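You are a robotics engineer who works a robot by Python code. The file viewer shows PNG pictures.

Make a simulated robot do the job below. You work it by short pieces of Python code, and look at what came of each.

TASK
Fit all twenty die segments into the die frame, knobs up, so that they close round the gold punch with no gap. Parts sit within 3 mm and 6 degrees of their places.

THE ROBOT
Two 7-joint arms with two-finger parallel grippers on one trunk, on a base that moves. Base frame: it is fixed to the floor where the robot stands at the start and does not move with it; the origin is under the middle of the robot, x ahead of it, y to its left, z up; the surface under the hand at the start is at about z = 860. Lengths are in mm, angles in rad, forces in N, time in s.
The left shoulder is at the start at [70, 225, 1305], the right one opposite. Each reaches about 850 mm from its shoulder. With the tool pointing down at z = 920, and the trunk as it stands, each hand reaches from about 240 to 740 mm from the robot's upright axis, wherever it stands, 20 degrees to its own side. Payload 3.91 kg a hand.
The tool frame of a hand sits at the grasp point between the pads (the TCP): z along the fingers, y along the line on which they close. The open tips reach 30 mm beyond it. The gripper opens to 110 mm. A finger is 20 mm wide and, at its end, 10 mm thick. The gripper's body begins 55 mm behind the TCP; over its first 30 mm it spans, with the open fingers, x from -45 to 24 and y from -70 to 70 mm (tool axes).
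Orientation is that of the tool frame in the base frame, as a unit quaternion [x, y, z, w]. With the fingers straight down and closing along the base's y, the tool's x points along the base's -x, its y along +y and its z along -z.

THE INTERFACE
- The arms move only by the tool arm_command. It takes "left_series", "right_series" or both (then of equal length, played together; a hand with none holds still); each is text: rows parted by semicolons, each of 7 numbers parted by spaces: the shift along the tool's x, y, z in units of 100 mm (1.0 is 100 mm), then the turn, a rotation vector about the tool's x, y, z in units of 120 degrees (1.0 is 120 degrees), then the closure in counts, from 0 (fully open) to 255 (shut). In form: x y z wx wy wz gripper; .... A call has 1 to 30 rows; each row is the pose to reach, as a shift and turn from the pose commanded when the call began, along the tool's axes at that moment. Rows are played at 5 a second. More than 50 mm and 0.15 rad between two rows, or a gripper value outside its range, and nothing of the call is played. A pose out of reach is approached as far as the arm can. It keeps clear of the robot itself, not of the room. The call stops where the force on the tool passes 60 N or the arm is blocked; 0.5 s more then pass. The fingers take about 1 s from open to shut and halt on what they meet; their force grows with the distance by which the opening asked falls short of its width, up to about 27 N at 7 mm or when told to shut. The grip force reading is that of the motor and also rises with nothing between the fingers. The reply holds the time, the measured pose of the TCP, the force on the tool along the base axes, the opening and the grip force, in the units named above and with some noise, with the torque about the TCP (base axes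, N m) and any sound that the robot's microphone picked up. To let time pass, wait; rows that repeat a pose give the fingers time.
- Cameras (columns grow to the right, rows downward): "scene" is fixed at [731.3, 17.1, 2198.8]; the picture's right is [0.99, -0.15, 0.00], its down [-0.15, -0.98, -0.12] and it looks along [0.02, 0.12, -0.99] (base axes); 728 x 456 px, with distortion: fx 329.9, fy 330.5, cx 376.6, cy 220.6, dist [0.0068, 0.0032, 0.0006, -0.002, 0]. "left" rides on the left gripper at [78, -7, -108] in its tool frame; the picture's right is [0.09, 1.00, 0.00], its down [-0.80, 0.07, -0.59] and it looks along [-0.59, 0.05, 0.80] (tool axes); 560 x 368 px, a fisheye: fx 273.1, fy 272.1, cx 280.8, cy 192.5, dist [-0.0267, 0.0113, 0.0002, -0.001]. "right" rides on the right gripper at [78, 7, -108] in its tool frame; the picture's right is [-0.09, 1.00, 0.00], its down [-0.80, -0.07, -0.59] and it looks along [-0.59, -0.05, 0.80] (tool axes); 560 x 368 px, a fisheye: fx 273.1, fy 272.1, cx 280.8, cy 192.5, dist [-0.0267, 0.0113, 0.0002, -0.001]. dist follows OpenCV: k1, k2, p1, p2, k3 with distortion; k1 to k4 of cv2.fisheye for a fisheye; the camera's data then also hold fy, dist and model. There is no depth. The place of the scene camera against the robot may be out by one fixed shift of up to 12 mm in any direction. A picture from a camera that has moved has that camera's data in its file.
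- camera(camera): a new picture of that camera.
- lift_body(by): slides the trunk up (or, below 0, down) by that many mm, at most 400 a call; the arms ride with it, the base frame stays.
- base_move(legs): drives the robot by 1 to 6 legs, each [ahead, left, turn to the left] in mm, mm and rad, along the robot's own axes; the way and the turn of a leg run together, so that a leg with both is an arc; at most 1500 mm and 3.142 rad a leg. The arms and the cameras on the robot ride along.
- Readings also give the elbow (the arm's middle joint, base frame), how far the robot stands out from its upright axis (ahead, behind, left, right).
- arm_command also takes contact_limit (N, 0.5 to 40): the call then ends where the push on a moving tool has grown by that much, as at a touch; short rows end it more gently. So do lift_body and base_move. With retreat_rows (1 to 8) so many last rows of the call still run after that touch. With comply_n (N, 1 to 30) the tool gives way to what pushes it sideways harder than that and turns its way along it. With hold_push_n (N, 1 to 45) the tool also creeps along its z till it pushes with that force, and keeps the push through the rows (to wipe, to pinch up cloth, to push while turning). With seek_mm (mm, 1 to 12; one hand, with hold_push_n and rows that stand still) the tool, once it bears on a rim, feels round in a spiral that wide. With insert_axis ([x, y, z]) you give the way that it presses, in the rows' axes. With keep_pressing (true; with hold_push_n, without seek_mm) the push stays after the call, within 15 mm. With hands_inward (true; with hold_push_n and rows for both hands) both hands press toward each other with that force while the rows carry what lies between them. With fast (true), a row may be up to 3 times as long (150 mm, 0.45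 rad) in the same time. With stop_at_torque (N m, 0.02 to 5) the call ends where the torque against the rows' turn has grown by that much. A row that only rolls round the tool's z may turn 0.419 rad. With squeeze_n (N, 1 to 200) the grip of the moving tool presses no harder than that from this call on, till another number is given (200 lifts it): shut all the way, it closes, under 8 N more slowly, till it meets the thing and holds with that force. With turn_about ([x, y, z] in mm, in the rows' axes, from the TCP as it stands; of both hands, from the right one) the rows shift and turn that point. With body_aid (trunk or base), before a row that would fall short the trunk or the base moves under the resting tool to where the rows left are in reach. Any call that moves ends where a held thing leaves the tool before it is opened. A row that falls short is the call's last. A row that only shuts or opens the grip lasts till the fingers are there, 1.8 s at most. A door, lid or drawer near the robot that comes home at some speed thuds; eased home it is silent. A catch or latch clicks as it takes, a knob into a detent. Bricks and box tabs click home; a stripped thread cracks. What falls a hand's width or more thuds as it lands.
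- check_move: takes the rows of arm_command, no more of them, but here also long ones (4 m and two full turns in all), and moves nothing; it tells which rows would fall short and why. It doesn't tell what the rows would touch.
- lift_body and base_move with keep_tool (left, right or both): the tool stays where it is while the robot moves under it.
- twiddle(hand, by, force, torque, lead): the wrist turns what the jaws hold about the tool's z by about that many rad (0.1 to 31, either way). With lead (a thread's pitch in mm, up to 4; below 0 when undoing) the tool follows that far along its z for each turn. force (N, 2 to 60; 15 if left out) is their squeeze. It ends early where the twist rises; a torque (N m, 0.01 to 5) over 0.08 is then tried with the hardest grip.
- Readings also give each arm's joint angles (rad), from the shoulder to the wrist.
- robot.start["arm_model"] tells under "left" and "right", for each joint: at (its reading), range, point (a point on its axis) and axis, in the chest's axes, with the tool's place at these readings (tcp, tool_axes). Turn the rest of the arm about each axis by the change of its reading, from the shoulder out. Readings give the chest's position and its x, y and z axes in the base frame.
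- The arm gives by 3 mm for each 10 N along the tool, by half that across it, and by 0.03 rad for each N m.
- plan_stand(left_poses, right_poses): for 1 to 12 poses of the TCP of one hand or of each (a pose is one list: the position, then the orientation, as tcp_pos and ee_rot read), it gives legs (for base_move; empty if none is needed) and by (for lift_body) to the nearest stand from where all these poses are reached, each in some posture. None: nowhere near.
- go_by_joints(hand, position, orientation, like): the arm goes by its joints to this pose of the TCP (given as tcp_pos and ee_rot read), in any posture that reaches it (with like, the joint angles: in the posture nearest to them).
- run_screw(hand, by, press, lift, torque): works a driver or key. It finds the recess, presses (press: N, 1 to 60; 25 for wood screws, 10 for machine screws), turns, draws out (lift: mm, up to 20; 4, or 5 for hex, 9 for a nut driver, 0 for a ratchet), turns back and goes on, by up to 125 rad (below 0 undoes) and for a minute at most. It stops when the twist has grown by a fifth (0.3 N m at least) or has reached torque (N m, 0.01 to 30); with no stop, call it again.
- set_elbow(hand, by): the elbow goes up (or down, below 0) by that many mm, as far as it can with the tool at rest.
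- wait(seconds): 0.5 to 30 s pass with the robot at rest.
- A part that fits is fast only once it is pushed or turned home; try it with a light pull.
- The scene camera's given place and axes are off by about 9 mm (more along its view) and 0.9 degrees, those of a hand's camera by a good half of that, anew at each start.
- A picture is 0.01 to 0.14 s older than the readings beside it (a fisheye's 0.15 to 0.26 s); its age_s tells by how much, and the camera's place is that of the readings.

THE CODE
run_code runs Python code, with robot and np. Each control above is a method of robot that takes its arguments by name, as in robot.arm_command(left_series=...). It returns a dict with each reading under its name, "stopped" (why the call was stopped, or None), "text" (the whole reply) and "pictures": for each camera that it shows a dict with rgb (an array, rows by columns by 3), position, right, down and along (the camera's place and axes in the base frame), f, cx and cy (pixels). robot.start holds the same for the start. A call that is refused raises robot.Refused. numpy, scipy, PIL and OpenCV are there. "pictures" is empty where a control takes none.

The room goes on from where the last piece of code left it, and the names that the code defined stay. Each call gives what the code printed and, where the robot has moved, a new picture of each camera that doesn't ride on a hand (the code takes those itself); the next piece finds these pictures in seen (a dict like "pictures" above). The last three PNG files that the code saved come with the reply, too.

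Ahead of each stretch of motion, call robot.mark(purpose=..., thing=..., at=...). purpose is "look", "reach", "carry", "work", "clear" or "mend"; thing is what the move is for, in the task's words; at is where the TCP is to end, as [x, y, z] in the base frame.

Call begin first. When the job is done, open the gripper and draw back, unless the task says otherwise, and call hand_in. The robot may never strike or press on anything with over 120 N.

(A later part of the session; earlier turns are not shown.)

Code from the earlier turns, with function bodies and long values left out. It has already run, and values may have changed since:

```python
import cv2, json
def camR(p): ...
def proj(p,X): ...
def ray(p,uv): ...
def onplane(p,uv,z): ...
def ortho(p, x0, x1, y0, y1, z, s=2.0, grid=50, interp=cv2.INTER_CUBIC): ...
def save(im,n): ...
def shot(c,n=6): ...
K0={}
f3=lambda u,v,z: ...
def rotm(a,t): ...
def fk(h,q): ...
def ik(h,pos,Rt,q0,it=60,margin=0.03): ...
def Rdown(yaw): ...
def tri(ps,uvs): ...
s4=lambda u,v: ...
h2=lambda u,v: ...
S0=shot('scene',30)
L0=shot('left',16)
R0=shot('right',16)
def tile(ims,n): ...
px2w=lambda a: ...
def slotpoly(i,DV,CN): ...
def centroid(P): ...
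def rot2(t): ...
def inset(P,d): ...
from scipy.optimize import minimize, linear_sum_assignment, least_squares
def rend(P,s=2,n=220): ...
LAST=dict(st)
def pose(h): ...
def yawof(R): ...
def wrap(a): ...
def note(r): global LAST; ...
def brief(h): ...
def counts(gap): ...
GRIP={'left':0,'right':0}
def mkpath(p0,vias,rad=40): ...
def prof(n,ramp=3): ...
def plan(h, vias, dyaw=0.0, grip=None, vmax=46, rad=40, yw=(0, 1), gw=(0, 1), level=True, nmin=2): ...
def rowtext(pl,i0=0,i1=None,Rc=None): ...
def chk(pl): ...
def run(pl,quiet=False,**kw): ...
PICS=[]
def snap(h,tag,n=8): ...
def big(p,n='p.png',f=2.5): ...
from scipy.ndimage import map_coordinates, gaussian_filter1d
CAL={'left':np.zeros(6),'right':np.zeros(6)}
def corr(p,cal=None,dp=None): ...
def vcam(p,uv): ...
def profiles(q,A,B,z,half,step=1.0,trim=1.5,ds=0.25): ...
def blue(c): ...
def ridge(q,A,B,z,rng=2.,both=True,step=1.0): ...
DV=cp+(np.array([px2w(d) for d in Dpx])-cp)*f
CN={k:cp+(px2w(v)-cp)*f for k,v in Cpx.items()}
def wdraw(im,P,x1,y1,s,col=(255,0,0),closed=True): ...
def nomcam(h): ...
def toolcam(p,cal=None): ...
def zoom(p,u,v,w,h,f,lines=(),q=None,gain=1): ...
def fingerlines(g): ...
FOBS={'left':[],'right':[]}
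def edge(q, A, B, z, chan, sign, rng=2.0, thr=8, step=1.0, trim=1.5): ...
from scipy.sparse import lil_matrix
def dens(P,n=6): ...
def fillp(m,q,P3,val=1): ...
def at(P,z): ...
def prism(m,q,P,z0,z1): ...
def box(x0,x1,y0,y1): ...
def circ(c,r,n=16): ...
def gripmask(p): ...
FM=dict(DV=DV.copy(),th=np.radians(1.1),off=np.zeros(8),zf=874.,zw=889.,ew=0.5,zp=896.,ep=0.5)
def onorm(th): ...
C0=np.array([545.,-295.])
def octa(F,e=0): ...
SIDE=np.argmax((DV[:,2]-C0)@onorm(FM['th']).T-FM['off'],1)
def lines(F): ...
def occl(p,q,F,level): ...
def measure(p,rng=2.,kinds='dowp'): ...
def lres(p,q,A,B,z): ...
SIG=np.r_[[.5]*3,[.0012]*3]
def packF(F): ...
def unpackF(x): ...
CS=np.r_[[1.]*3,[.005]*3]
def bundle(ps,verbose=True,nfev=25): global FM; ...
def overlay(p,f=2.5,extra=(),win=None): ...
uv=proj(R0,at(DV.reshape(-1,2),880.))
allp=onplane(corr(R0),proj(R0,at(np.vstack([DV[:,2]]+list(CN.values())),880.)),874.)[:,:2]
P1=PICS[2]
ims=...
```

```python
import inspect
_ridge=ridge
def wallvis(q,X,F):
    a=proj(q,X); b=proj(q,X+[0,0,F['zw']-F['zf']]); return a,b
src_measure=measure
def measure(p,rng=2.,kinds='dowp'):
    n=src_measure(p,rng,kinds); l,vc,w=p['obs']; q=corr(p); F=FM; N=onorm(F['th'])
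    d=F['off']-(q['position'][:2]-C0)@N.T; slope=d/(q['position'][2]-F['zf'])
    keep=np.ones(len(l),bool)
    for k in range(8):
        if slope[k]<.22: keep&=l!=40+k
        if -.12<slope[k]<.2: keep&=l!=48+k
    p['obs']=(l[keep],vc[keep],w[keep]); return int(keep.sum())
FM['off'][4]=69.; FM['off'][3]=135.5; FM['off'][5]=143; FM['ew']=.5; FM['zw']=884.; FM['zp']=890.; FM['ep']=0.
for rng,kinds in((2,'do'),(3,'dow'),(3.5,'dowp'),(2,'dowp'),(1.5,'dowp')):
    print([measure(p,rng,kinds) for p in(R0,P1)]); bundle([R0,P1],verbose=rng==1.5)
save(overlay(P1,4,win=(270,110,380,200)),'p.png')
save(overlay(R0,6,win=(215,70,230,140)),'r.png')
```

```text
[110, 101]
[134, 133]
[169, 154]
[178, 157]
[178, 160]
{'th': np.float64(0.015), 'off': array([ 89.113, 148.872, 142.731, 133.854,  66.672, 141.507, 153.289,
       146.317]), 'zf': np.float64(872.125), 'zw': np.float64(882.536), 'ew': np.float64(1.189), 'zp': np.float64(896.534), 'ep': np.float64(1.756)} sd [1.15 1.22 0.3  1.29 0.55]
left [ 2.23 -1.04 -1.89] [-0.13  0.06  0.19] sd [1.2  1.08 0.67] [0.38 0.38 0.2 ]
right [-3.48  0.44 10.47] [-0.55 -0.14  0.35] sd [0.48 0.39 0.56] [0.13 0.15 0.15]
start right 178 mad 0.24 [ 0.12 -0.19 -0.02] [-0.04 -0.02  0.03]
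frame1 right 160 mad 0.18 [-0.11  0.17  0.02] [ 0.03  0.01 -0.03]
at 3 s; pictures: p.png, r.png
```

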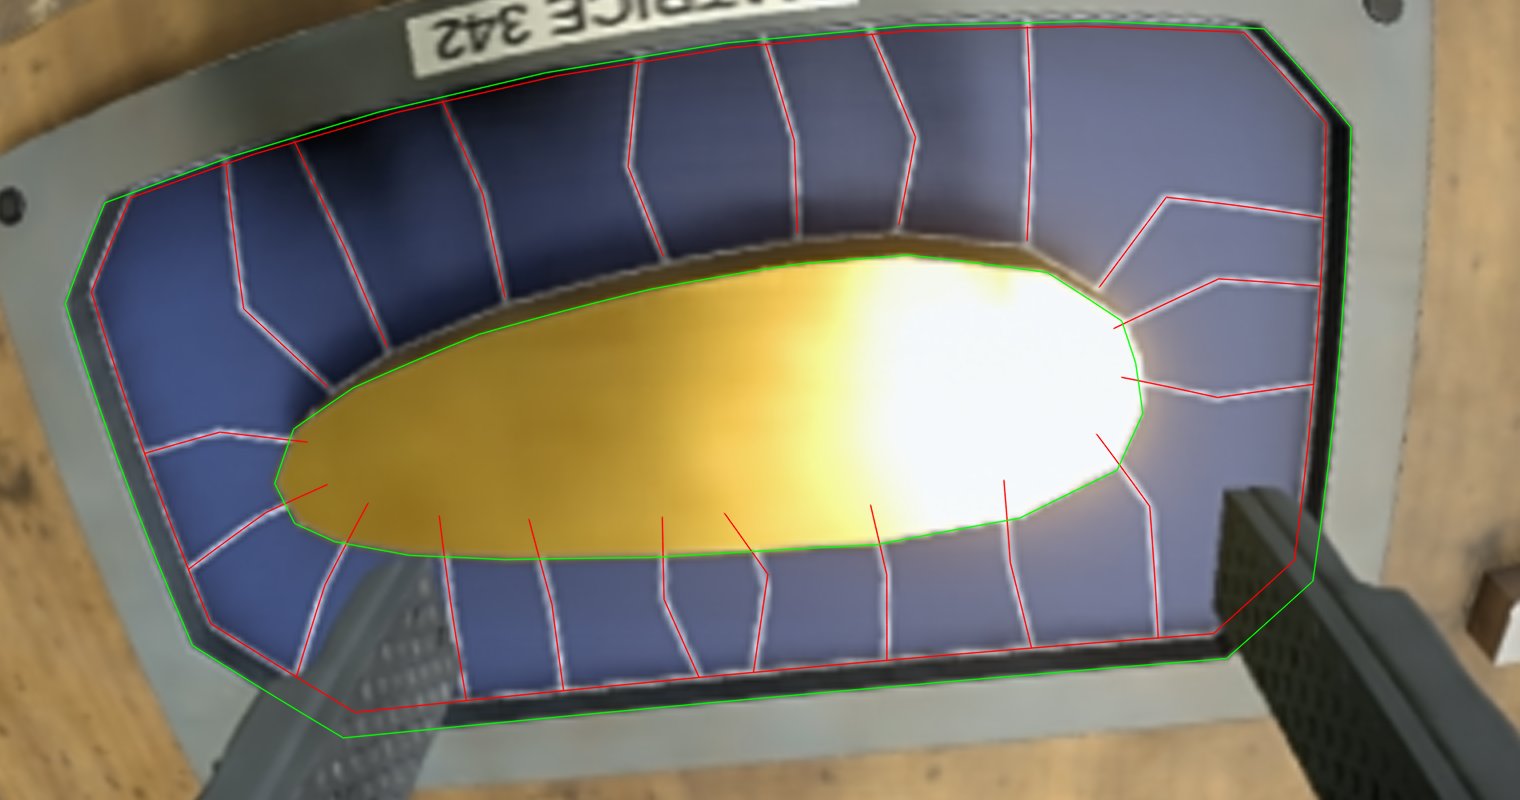

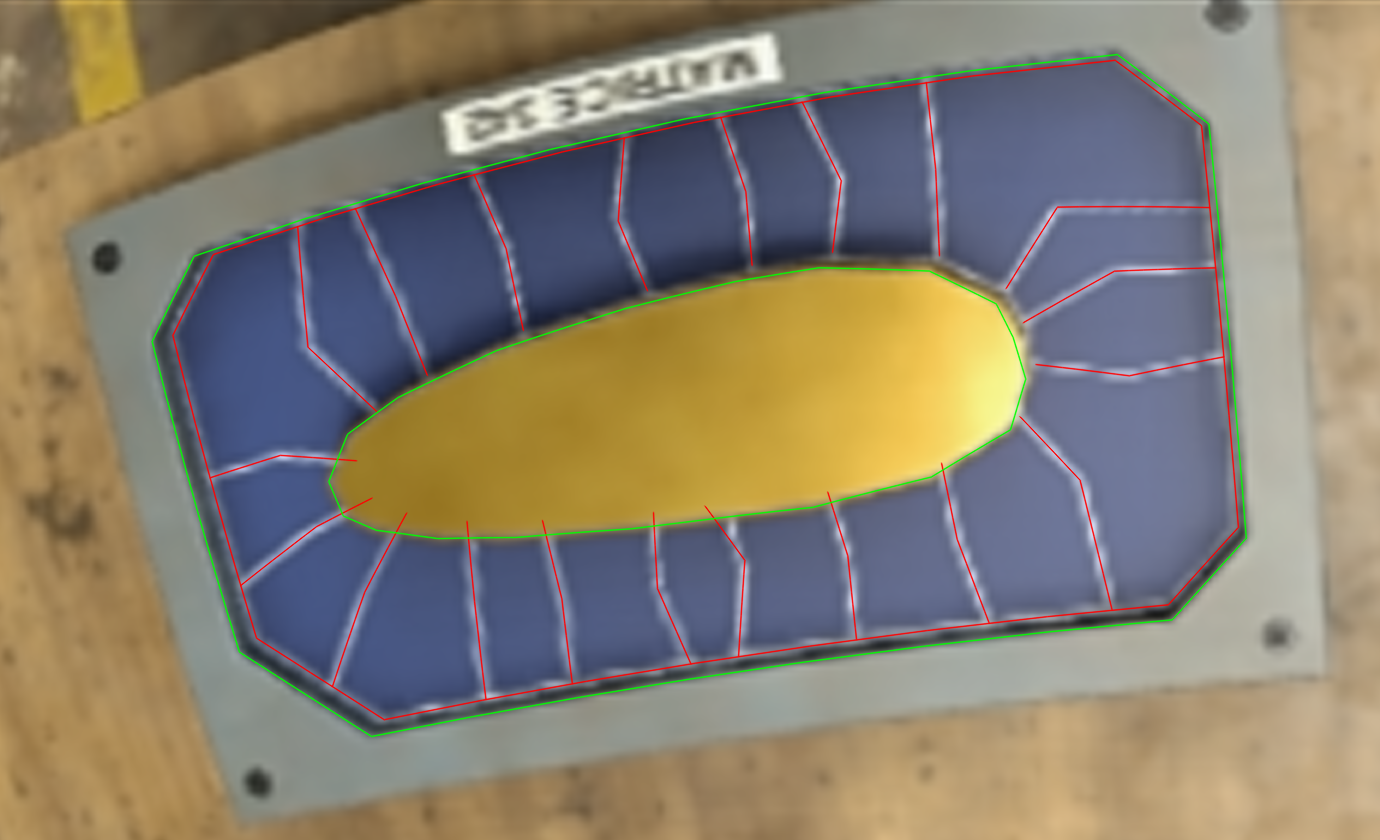

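```python
import re
uv=proj(R0,at(DV.reshape(-1,2),880.)); DPRIOR=onplane(corr(R0),uv,872.)[:,:2].reshape(20,3,2)
FM['DV'][3]=DPRIOR[3]
def corners(F):
    O=octa(F); out={}
    for i in range(20):
        a,b=SIDE[i],SIDE[(i+1)%20]; L=[]
        while a!=b: L.append(O[a]); a=(a-1)%8
        if L: out[i]=np.array(L)
    return out
def ccw(P):
    x,y=P.T; return P if (x*np.roll(y,-1)-np.roll(x,-1)*y).sum()>0 else P[::-1]
def slot(i,F=None):
    F=F or FM; G={**F,'off':F['off']+.4}; D=F['DV'].copy(); N=onorm(F['th'])
    u=D[:,2]-D[:,1]; t=(G['off'][SIDE]-((D[:,2]-C0)*N[SIDE]).sum(1))/(u*N[SIDE]).sum(1); D[:,2]+=u*t[:,None]
    return ccw(slotpoly(i,D,corners(G)))
CLR=.7; ZT=864.; HS=20.; HK=18.; RK=6.
def shape(i,c=None):
    P=slot(i); return inset(P,CLR if c is None else c)-centroid(P)
def put(P,ps): return P@rot2(ps[2]).T+np.array(ps[:2])
def isgrey(c): return (np.abs(c[...,0]-c[...,2])<.16*c.max(-1)+3)&(c.max(-1)>60)
def cedge(q,A,B,z,rng,step=1.,trim=1.5,thr=9):
    X,uv,ni,ppm,s,V,ok=profiles(q,A,B,z,rng+2.5,step,trim)   # +s is the inner side (ccw)
    d=gaussian_filter1d(V,2,axis=1,order=1)*4; k=10
    Y=d@np.array([.3,.4,.3]); Cb=d[...,2]-d[...,0]
    m=np.sqrt(Y**2+.7*Cb**2)[:,k:-k]; ss=s[k:-k]
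    gi=isgrey(V[:,2*k-2:-2]); m2=m*np.where(gi,1,.15)*np.exp(-.5*(ss/(rng*1.2))**2)
    j=m2.argmax(1); i=np.arange(len(j))
    for _ in range(4):
        jj=np.clip(j,1,len(ss)-2); j=jj+np.argmax(np.c_[m[i,jj-1],m[i,jj],m[i,jj+1]],1)-1
    ok&=(j>0)&(j<len(ss)-1); j=np.clip(j,1,len(ss)-2)
    a,b,c=m[i,j-1],m[i,j],m[i,j+1]; o=ss[j]+np.clip(.25*.5*(a-c)/np.minimum(a-2*b+c,-1e-6),-.25,.25); ok&=(b>thr)&gi[i,j]
    return (uv+o[:,None]*ni)[ok],ppm[ok]
def segobs(p,q,P,z,rng,knob=None,m=None):
    m=gripmask(p) if m is None else m.copy()
    if knob is not None: prism(m,q,circ(knob,RK+.5),z,z+HK+1)
    m=cv2.dilate(m,np.ones((5,5))); out=[]
    for e,(a,b) in enumerate(zip(P,np.roll(P,-1,0))):
        if np.linalg.norm(b-a)<4: continue
        uv,ppm=cedge(q,a,b,z,rng)
        if len(uv)==0: continue
        k=m[uv[:,1].round().astype(int),uv[:,0].round().astype(int)]==0
        if k.sum(): out.append(np.c_[np.full(k.sum(),e),uv[k],ppm[k]])
    return np.vstack(out) if out else np.zeros((0,4))
def segres(q,o,P,z):
    Y=onplane(q,o[:,1:3],z)[:,:2]; e=o[:,0].astype(int); A=P[e]; E=np.roll(P,-1,0)[e]-A; E/=np.linalg.norm(E,axis=1)[:,None]; d=Y-A
    return E[:,0]*d[:,1]-E[:,1]*d[:,0]
def fitseg(pqs,i,ps,z,freez=False,freec=True,rngs=(4,2.5,1.5,1.5),knob=True,masks=None):
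    x=np.r_[ps,z,CLR]
    for rng in rngs:
        P=put(shape(i,x[4]),x); O=[segobs(p,q,P,x[3],rng,x[:2] if knob else None,None if masks is None else masks[n]) for n,(p,q) in enumerate(pqs)]
        S0_=shape(i,0.)
        def fn(x):
            P=put(inset(S0_,x[4]),x)
            return np.r_[np.concatenate([segres(q,o,P,x[3])*o[:,3] for (p,q),o in zip(pqs,O)]),(x[3]-z)*(.02 if freez else 100),(x[4]-CLR)*(.3 if freec else 100)]
        s=least_squares(fn,x,loss='soft_l1' if rng>2 else 'cauchy',f_scale=.5,x_scale=[1,1,.03,1,1]); x=s.x
    r=s.fun[:-2]; return x,dict(n=len(r),mad=float(np.median(np.abs(r))),inl=float((np.abs(r)<.8).mean()),O=O)
def seglines(i,x,knob=None):
    P=put(shape(i,x[4]),x); k=x[:2] if knob is None else knob; cl=lambda P:np.vstack([P,P[:1]])
    return [(at(cl(P),x[3]),(255,0,0)),(at(cl(P),x[3]-HS),(0,255,255)),(at(cl(circ(k,RK)),x[3]+HK),(0,255,0)),(at(cl(circ(k,RK)),x[3]),(0,255,0))]
def segview(p,q,i,x,size=45,px=560,knob=None,extra=()):
    c=np.r_[x[:2],x[3]]; u,v=proj(q,c); w=2*size*273/np.linalg.norm(c-q['position']); f=px/w
    im=zoom(p,u,v,w+1,w+1,f,seglines(i,x,knob)+list(extra),q); return im[:px,:px]
def coarse(p,q,c,z,cands,R=60,search=14):
    s=1.5; n=int(2*R*s); im=ortho(q,c[0]-R,c[0]+R+.1,c[1]-R,c[1]+R+.1,z,s,0).astype(np.float32)[:n,:n]
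    gm=ortho({**q,'rgb':np.dstack([gripmask(p)*255]*3)},c[0]-R,c[0]+R+.1,c[1]-R,c[1]+R+.1,z,s,0,cv2.INTER_NEAREST)[:n,:n,0]>0
    sat=(im[...,0]-im[...,2])/(im.max(-1)+5); g=np.clip((.21-sat)/.08,-1,1); g[im.max(-1)<70]=0; g[gm]=0; g[im.max(-1)<3]=0; g=g.astype(np.float32)
    k=int(search*s); out=[]; nt=n-2*k
    for i in cands:
        S=shape(i); sc=[]
        for a in np.radians(np.arange(0,360,3)):
            P=S@rot2(a).T; t=np.zeros((nt,nt),np.uint8); cv2.fillPoly(t,[np.round((np.c_[-P[:,1],-P[:,0]]*s+(nt-1)/2)*16).astype(np.int32)],255,cv2.LINE_AA,4)
            r=cv2.matchTemplate(g,t.astype(np.float32)/255,cv2.TM_CCORR); _,mx,_,loc=cv2.minMaxLoc(r)
            sc.append((mx/s/s,i,np.array([c[0]-(loc[1]-k)/s,c[1]-(loc[0]-k)/s,a])))
        v=np.array([x[0] for x in sc]); out+=[sc[j] for j in range(120) if v[j]>=v[(j+np.arange(-8,9))%120].max()]
    out.sort(key=lambda x:-x[0]); return out
ims=[]
for k,i in(('N',0),('O',14)):
    o=coarse(R0,corr(R0),K0[k],884,[i]); print(k,[(round(a),b,c.round(2)) for a,b,c in o[:3]])
    x,info=fitseg([(p,corr(p)) for p in(R0,P1)],i,o[0][2],884.,True); print(x.round(2),{a:b for a,b in info.items() if a!='O'})
    ims+=[segview(p,corr(p),i,x) for p in(R0,P1)]
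save(tile(ims,2),'p.png')
```

```text
N [(1866, 0, array([537.71, -48.41,   6.23])), (1780, 0, array([537.71, -48.41,   3.09]))]
[ 5.3828e+02 -4.7550e+01  6.2000e+00  8.7987e+02 -1.3000e-01] {'n': 286, 'mad': 0.2557210290063139, 'inl': 0.9545454545454546}
O [(1000, 14, array([629.73, -57.09,   1.41])), (968, 14, array([630.39, -57.09,   4.56]))]
[633.43 -56.09   1.44 879.8   -1.48] {'n': 167, 'mad': 0.15048684849885197, 'inl': 0.8802395209580839}
at 3 s; pictures: p.png
```

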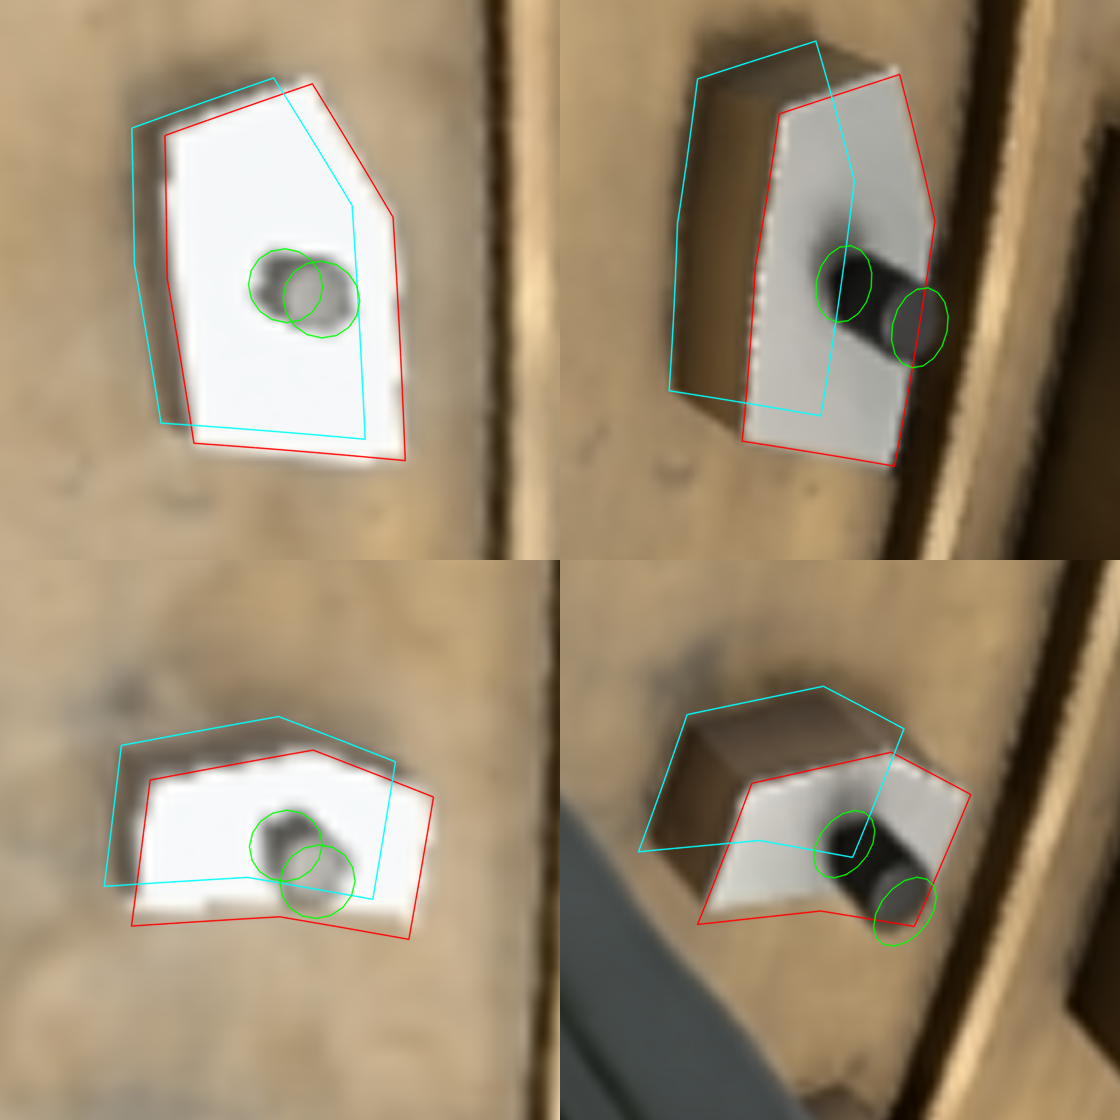

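```python
HS=18.; HK=16.; RK=5.8; ZS=880.
robot.mark(purpose='reach',thing='die segment',at=[538,-47,914])
pl=plan('right',[[538,-47,958]],np.radians(90),grip=counts(36)); print(len(pl['P']),chk(pl))
r=run(pl)
p=snap('right','preN'); q=corr(p); print(p['Rt'].T@(p['position']-p['tcp']))
x,info=fitseg([(p,q)],0,[538.3,-47.5,6.2],ZS); print(x.round(2),{a:b for a,b in info.items() if a!='O'})
x2,info=fitseg([(a,corr(a)) for a in(p,P1)],0,x[:3],ZS,True); print(x2.round(2),{a:b for a,b in info.items() if a!='O'})
save(np.hstack([segview(p,q,0,x,px=800),zoom(p,*proj(q,np.r_[x[:2],880]),134,134,6)[:800,:800]]),'r.png'); big(p)
```

```text
14 every row is in reach
t=7.1 right pos=[534.8 -47.5 959.5] yaw=90.3 tilt=[ 0.   -0.16] gap=35.4 gf=0.1 F=[-0.3, 0.2, -0.2] q=[1.777, 0.127, -2.204, 1.344, -1.019, 0.323, 1.239] elbow=[367.7, -247.7, 1357.8] stopped=None
[  77.36182125    7.83694999 -107.68152501]
numpy/_core/fromnumeric.py:3860: RuntimeWarning: Mean of empty slice.
  return _methods._mean(a, axis=axis, dtype=dtype,
numpy/_core/_methods.py:144: RuntimeWarning: invalid value encountered in scalar divide
  ret = ret.dtype.type(ret / rcount)
code16:58: RuntimeWarning: Mean of empty slice.
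  r=s.fun[:-2]; return x,dict(n=len(r),mad=float(np.median(np.abs(r))),inl=float((np.abs(r)<.8).mean()),O=O)
[ 5.383e+02 -4.750e+01  6.200e+00  8.800e+02  7.000e-01] {'n': 0, 'mad': nan, 'inl': nan}
[532.67 -66.9    6.2  899.84   1.87] {'n': 120, 'mad': 0.12219496156352881, 'inl': 1.0}
at 7 s; pictures: scene, r.png, p.png
```

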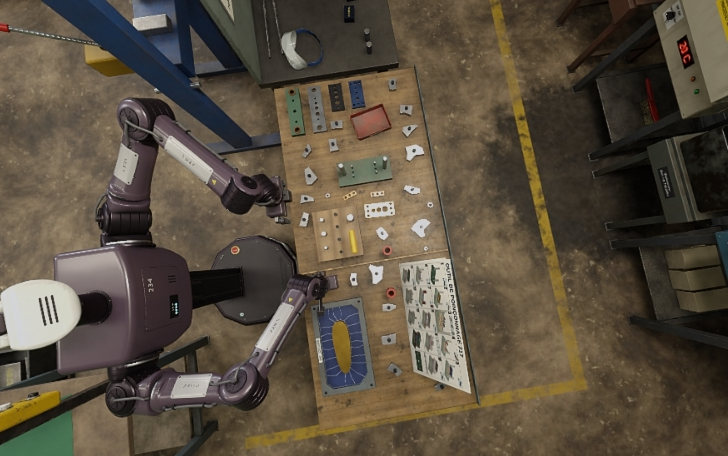

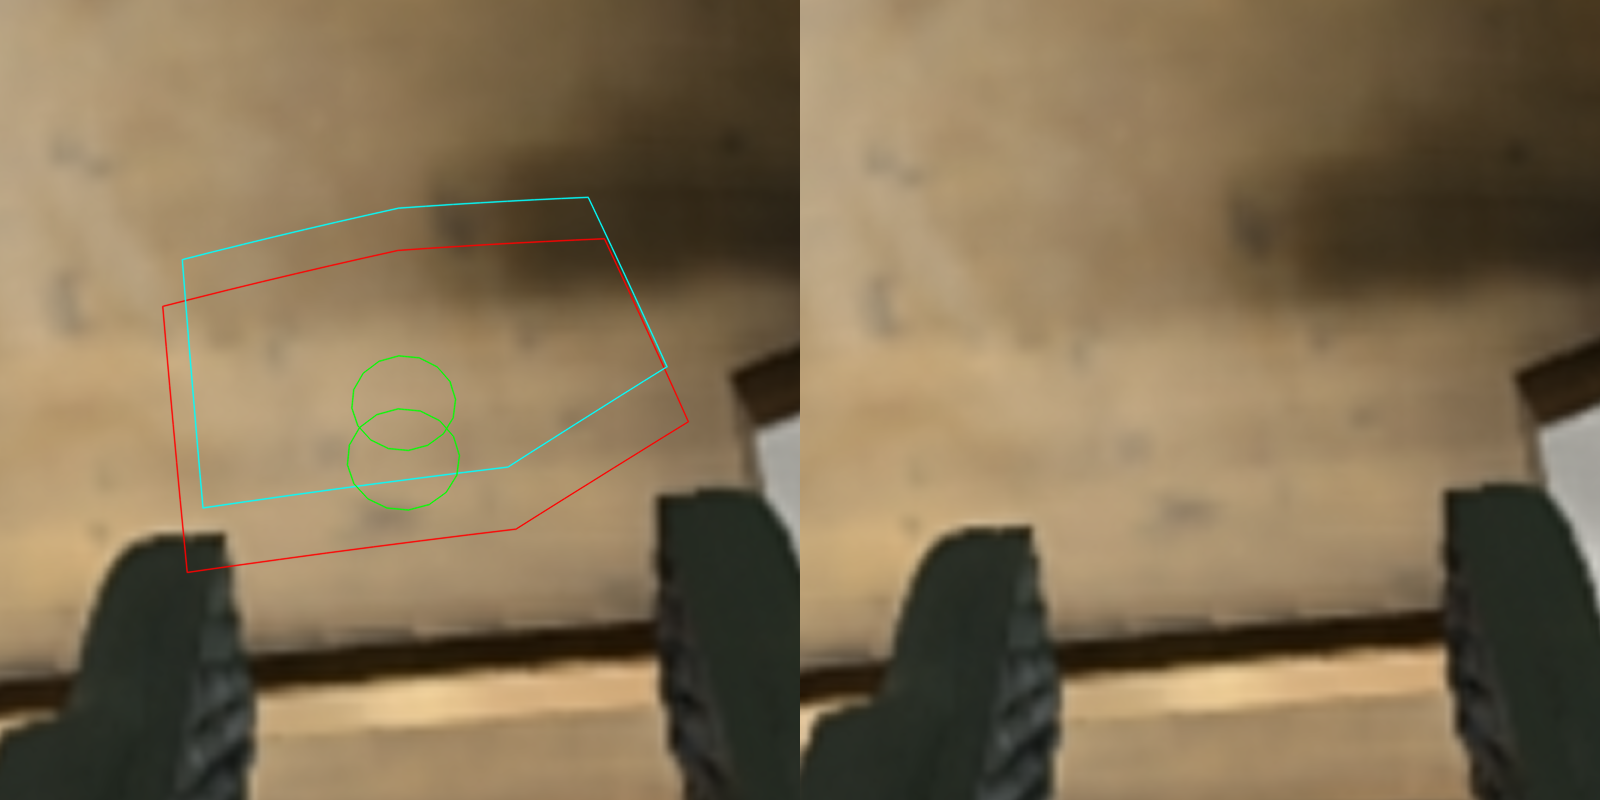

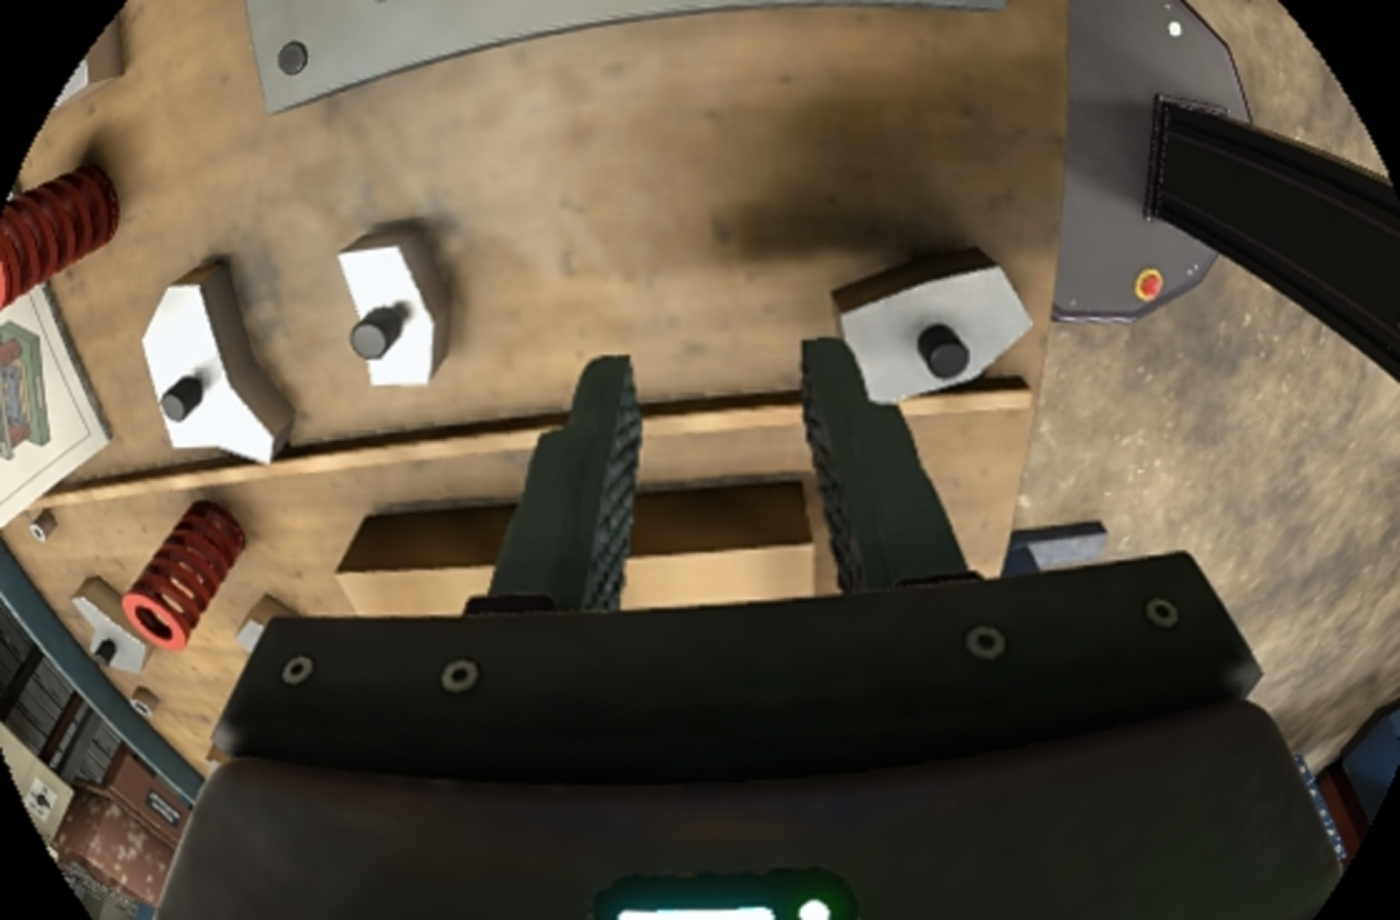

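```python
print(r['text'])
o=coarse(p,q,[465,-40],ZS,[0],search=20); print([(round(a),b,c.round(2)) for a,b,c in o[:3]])
S1=shot('scene',16)
save(np.vstack([ortho(S0,350,1050,-650,800,878,1.1,100),ortho(S1,350,1050,-650,800,878,1.1,100)]),'s.png')
save(np.hstack([ortho(corr(P1),400,800,-200,100,ZS,2.5,50),ortho(q,400,800,-200,100,ZS,2.5,50)]),'r.png')
l=snap('left','l1'); big(l)
```

```text
time: 7.1
left_tcp_pos: [471.4, 231.4, 1179.8]
left_ee_rot: [0.0, 1.0, -0.001, -0.001]
left_ft_force: [-1.5, -0.5, 0.0]
left_wrist_torque: [-0.03, 0.02, 0.02]
left_finger_gap: 110.0
left_gripper_force: 0.0
left_joint angles: [2.32, 0.764, -2.108, 1.829, -1.457, 0.501, 2.519]
left_elbow: [244.0, 418.8, 1454.9]
right_tcp_pos: [534.8, -47.5, 959.5]
right_ee_rot: [0.709, -0.705, 0.001, 0.001]
right_ft_force: [-0.3, 0.2, -0.2]
right_wrist_torque: [0.02, -0.02, -0.01]
right_finger_gap: 35.4
right_gripper_force: 0.1
right_joint angles: [1.777, 0.127, -2.204, 1.344, -1.019, 0.323, 1.239]
right_elbow: [367.7, -247.7, 1357.8]
right joints allow a turn about the tool's z of: [1.92, -4.538]
trunk travel left (down, up): [-800.0, 140.0]
robot x, y, heading: [-0.6, 1.1, 0.001]
stands out: [592.0, 265.0, 500.0, 323.0]
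chest position: [6.1, 0.8, 1307.5]
chest axes: [[1.0, 0.0, -0.0046], [0.0, 1.0, -0.0009], [0.0046, 0.0009, 1.0]]
[(1463, 0, array([ 4.6967e+02, -3.2670e+01,  1.6000e-01])), (1335, 0, array([470.33, -33.33,   3.25])), (1009, 0, array([470.33, -40.  ,   1.52]))]
at 7 s; pictures: s.png, r.png, p.png
```

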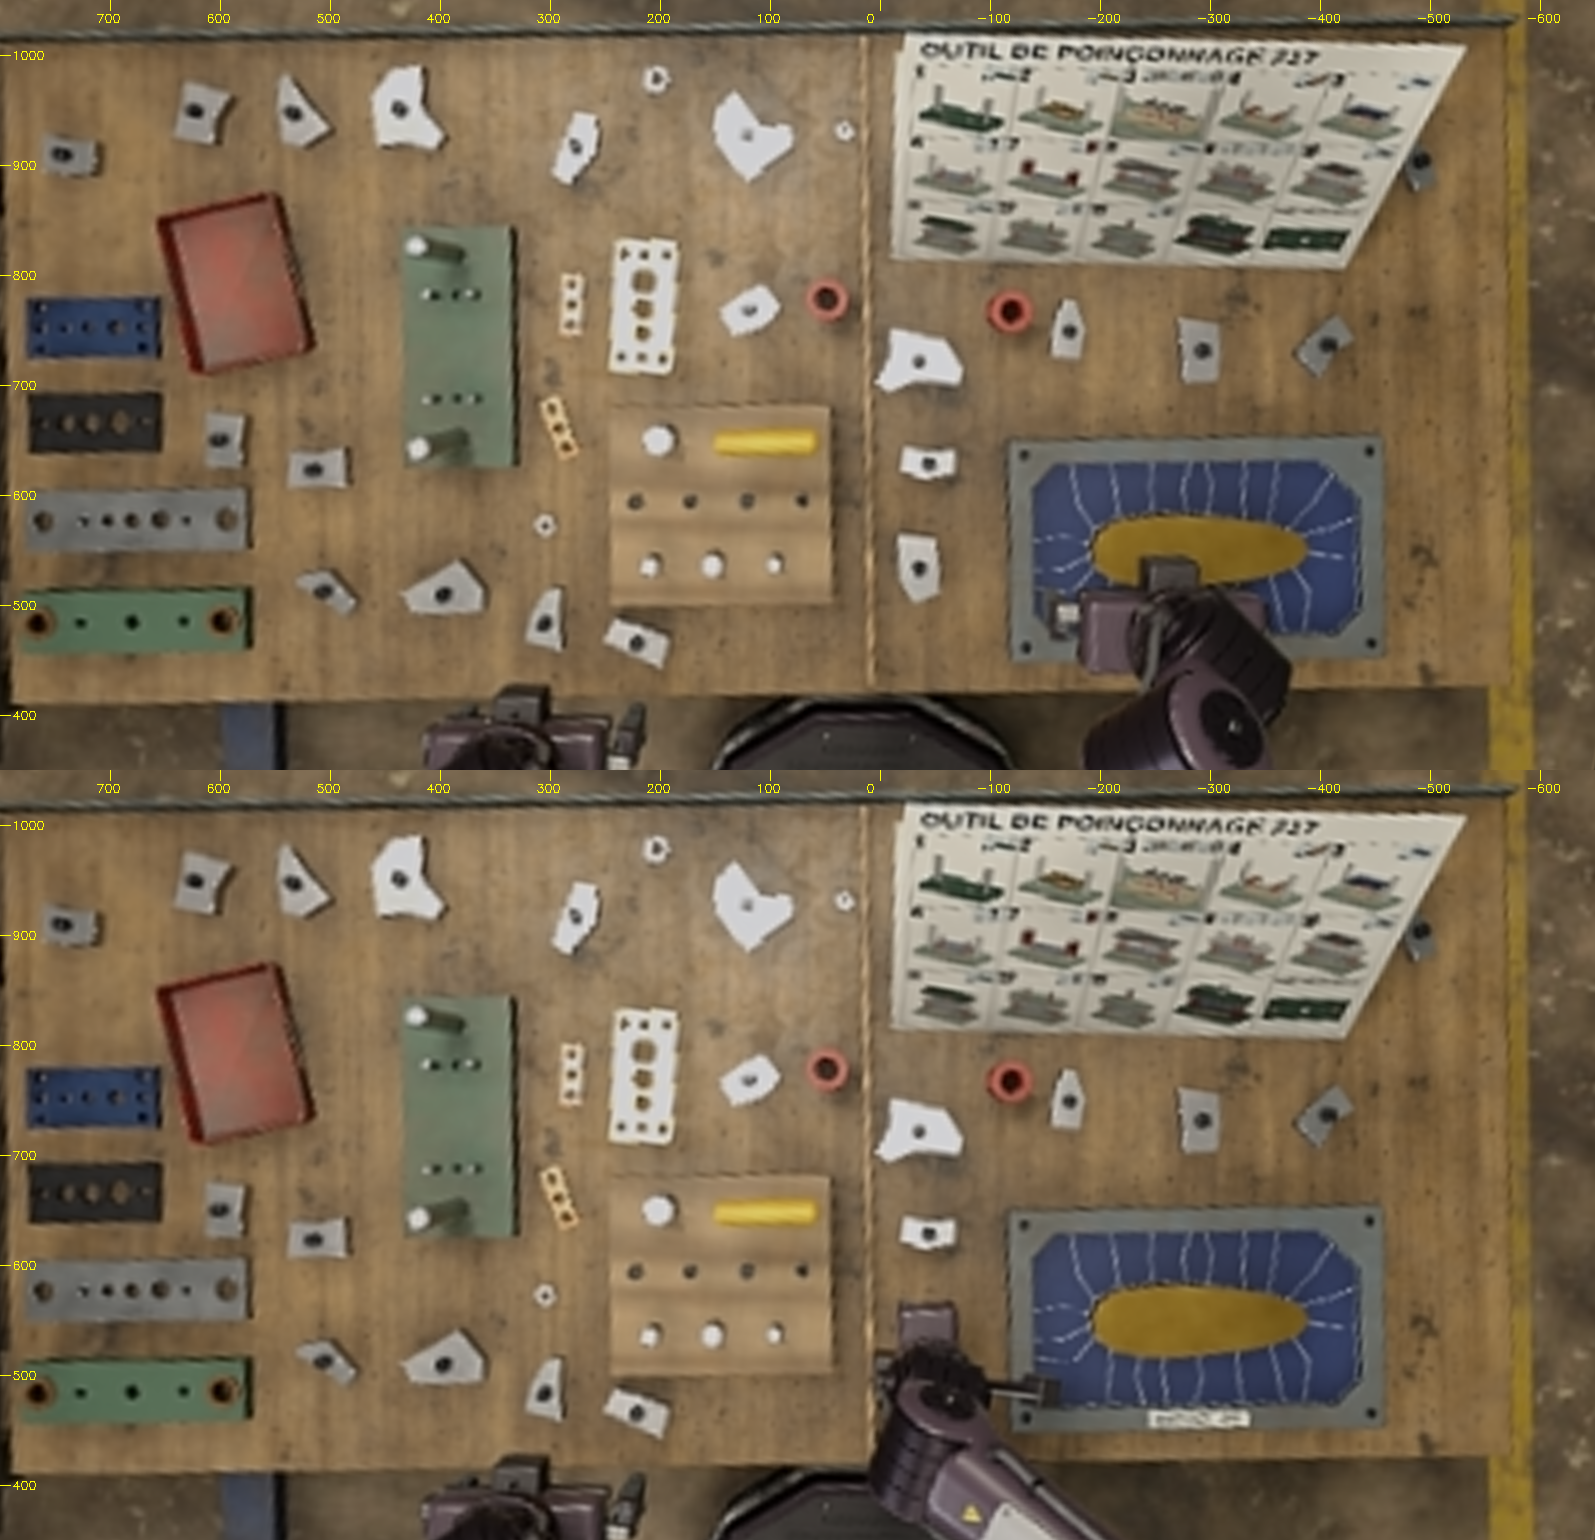

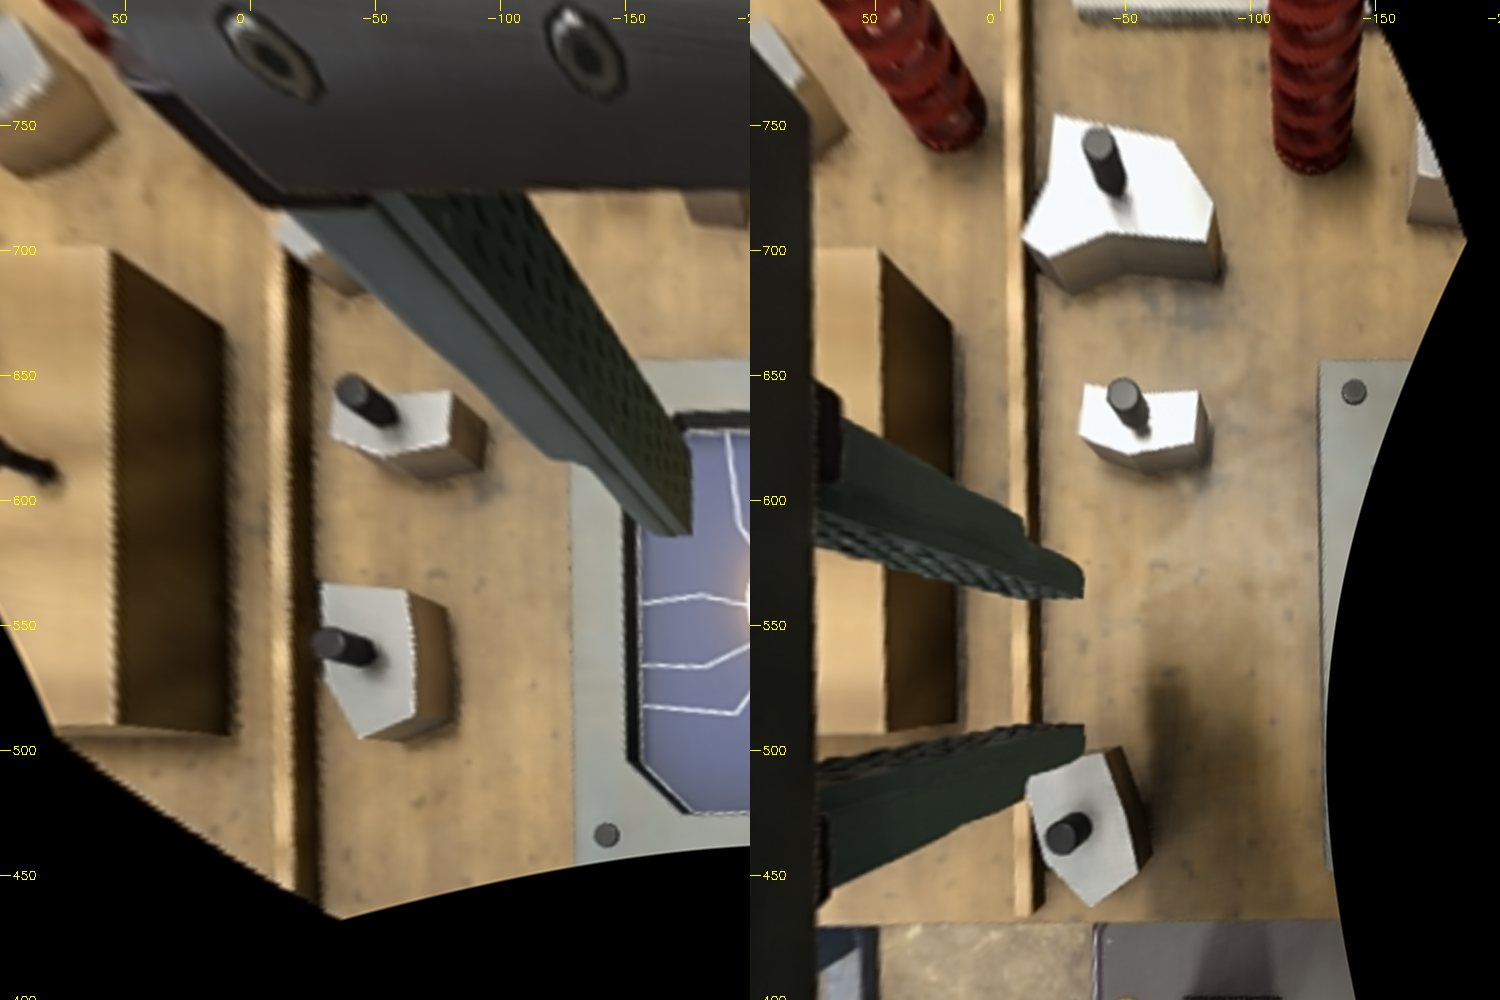

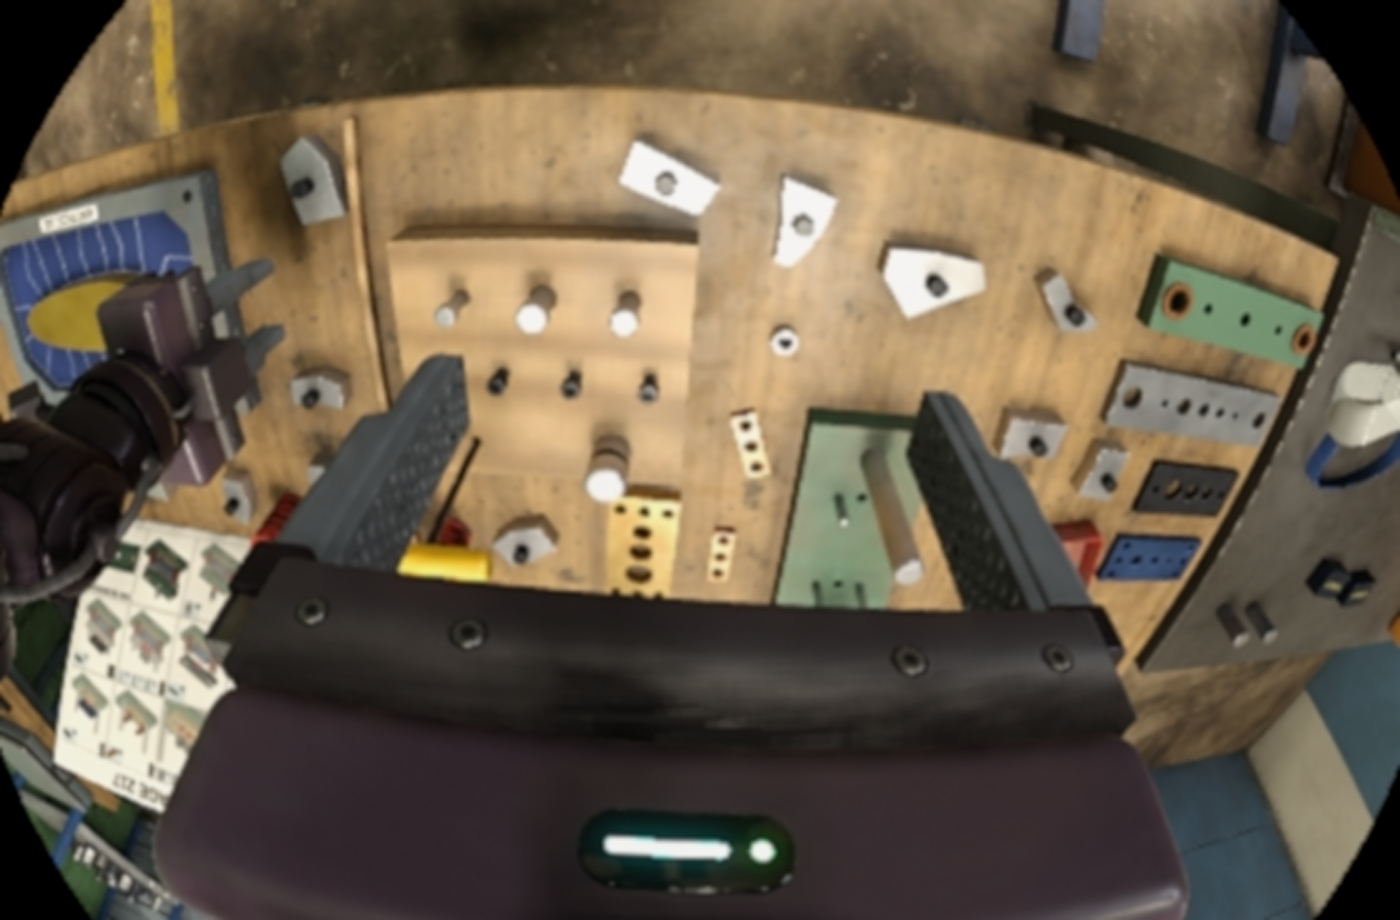

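```python
p=PICS[3]; q=corr(p)
x,info=fitseg([(p,q)],0,[469,-32,.2],ZS); print(x.round(2),{a:b for a,b in info.items() if a!='O'})
save(segview(p,q,0,x,px=700),'r.png'); xN=x.copy()
def addrows(pl,gs):
    for g in gs:
        for k in('P','yaw','tilt'): pl[k]=np.concatenate([pl[k],pl[k][-1:]])
        pl['g']=np.r_[pl['g'],g]
    return pl
assert info['inl']>.85 and info['n']>60
ZG=ZS+35
robot.mark(purpose='reach',thing='die segment',at=[x[0],x[1],ZG])
pl=plan('right',[[x[0],x[1],ZG+32],[x[0],x[1],ZG]],0.,rad=18,vmax=22); print(len(pl['P']),chk(pl))
r=run(pl)
p=snap('right','atN'); q=corr(p); print(p['Rt'].T@(p['position']-p['tcp']))
x,info=fitseg([(p,q)],0,xN[:3],ZS); print(x.round(2),{a:b for a,b in info.items() if a!='O'})
save(np.hstack([segview(p,q,0,x,px=800),zoom(p,*proj(q,np.r_[x[:2],880]),160,160,5)[:800,:800]]),'p.png')
```

```text
[ 4.6917e+02 -3.2960e+01  1.4000e-01  8.8000e+02  6.6000e-01] {'n': 91, 'mad': 0.19522968868065269, 'inl': 0.978021978021978}
8 every row is in reach
t=9.0 right pos=[471.5 -32.8 913.9] yaw=89.8 tilt=[0. 0.] gap=35.4 gf=0.0 F=[-0.3, -0.4, -0.1] q=[1.705, 0.157, -2.194, 1.536, -0.969, 0.148, 1.388] elbow=[369.3, -255.2, 1335.2] stopped=None
[  78.72316455    8.0773364  -108.8       ]
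[ 4.6942e+02 -3.2750e+01  1.3000e-01  8.8000e+02  5.5000e-01] {'n': 48, 'mad': 0.17723522742107367, 'inl': 0.8958333333333334}
at 9 s; pictures: scene, r.png, p.png
```

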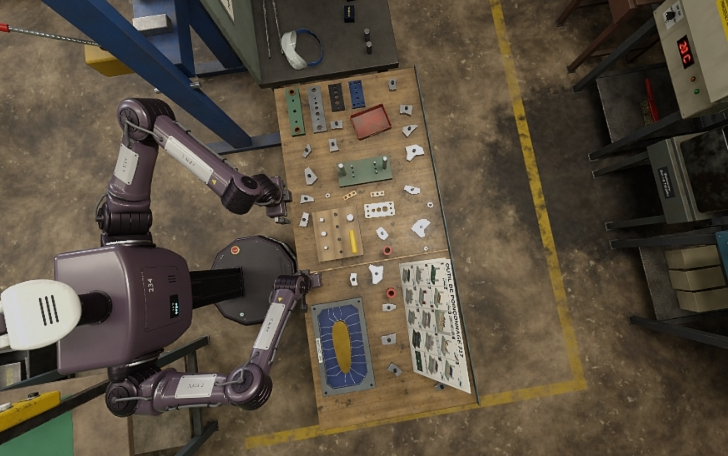

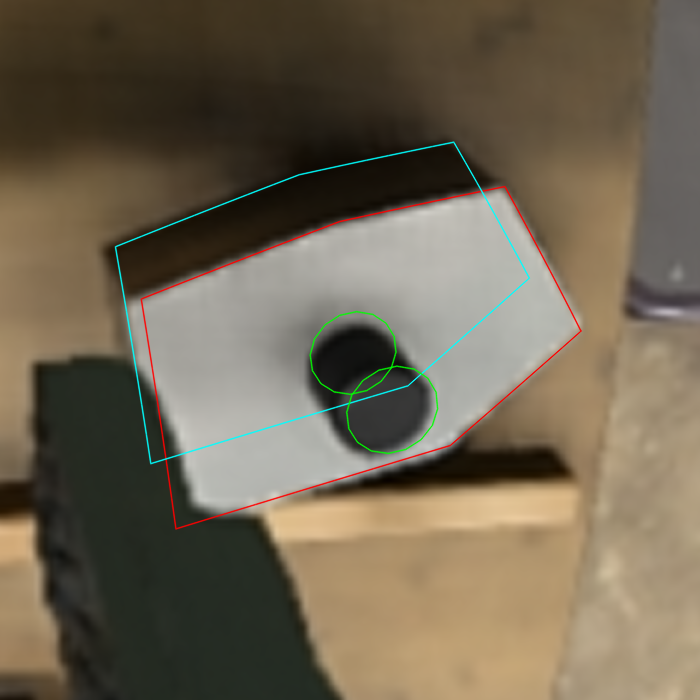

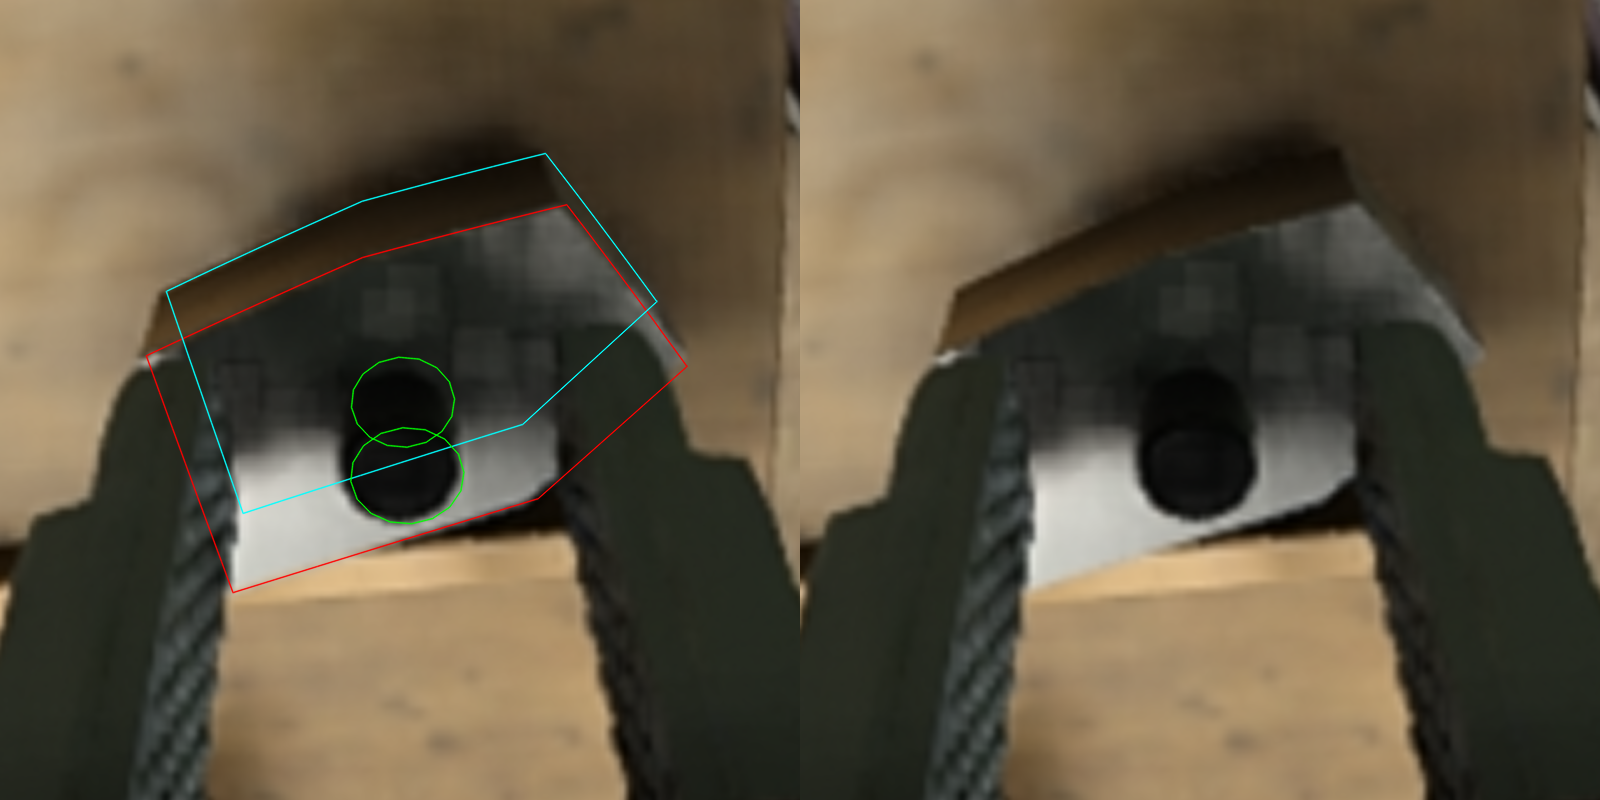

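```python
def gripto(h,g,**kw):
    r=robot.arm_command(**{h+'_series':f'0 0 0 0 0 0 {g}'},**kw); note(r); GRIP[h]=g; brief(h); return r
r=gripto('right',255)
p=snap('right','heldN'); q=corr(p)
save(np.hstack([segview(p,q,0,x,px=800),zoom(p,*proj(q,np.r_[x[:2],880]),160,160,5,gain=1.8)[:800,:800]]),'p.png')
assert 7<LAST['right_finger_gap']<14
c=centroid(slot(0)); print(c)
robot.mark(purpose='carry',thing='die segment',at=[c[0],c[1],ZG+12])
p0=pose('right')[0]
pl=plan('right',[[p0[0],p0[1],965],[c[0],c[1],965],[c[0],c[1],957]],-x[2],rad=25,vmax=36,yw=(.15,.9)); print(len(pl['P']),chk(pl))
r=run(pl)
p=snap('right','hovN'); q=corr(p); print(p['Rt'].T@(p['position']-p['tcp']))
save(overlay(p,3),'r.png'); big(p,'s.png',3)
```

```text
t=10.2 right pos=[472.4 -31.9 913.1] yaw=89.8 tilt=[0. 0.] gap=12.4 gf=27.1 F=[-1.6, 0.5, 0.6] q=[1.703, 0.155, -2.196, 1.532, -0.969, 0.148, 1.386] elbow=[367.4, -256.0, 1334.4] stopped=None
[ 606.49678082 -209.88319824]
11 every row is in reach
t=13.0 right pos=[ 604.5 -210.2  957.7] yaw=82.6 tilt=[ 0.08 -0.09] gap=12.4 gf=26.8 F=[1.2, 0.2, -3.0] q=[1.716, 0.386, -2.204, 1.114, -1.089, 0.361, 0.904] elbow=[351.9, -323.6, 1336.6] stopped=None
[  77.18595381    6.90189195 -106.40865765]
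at 13 s; pictures: scene, p.png, r.png, s.png
```

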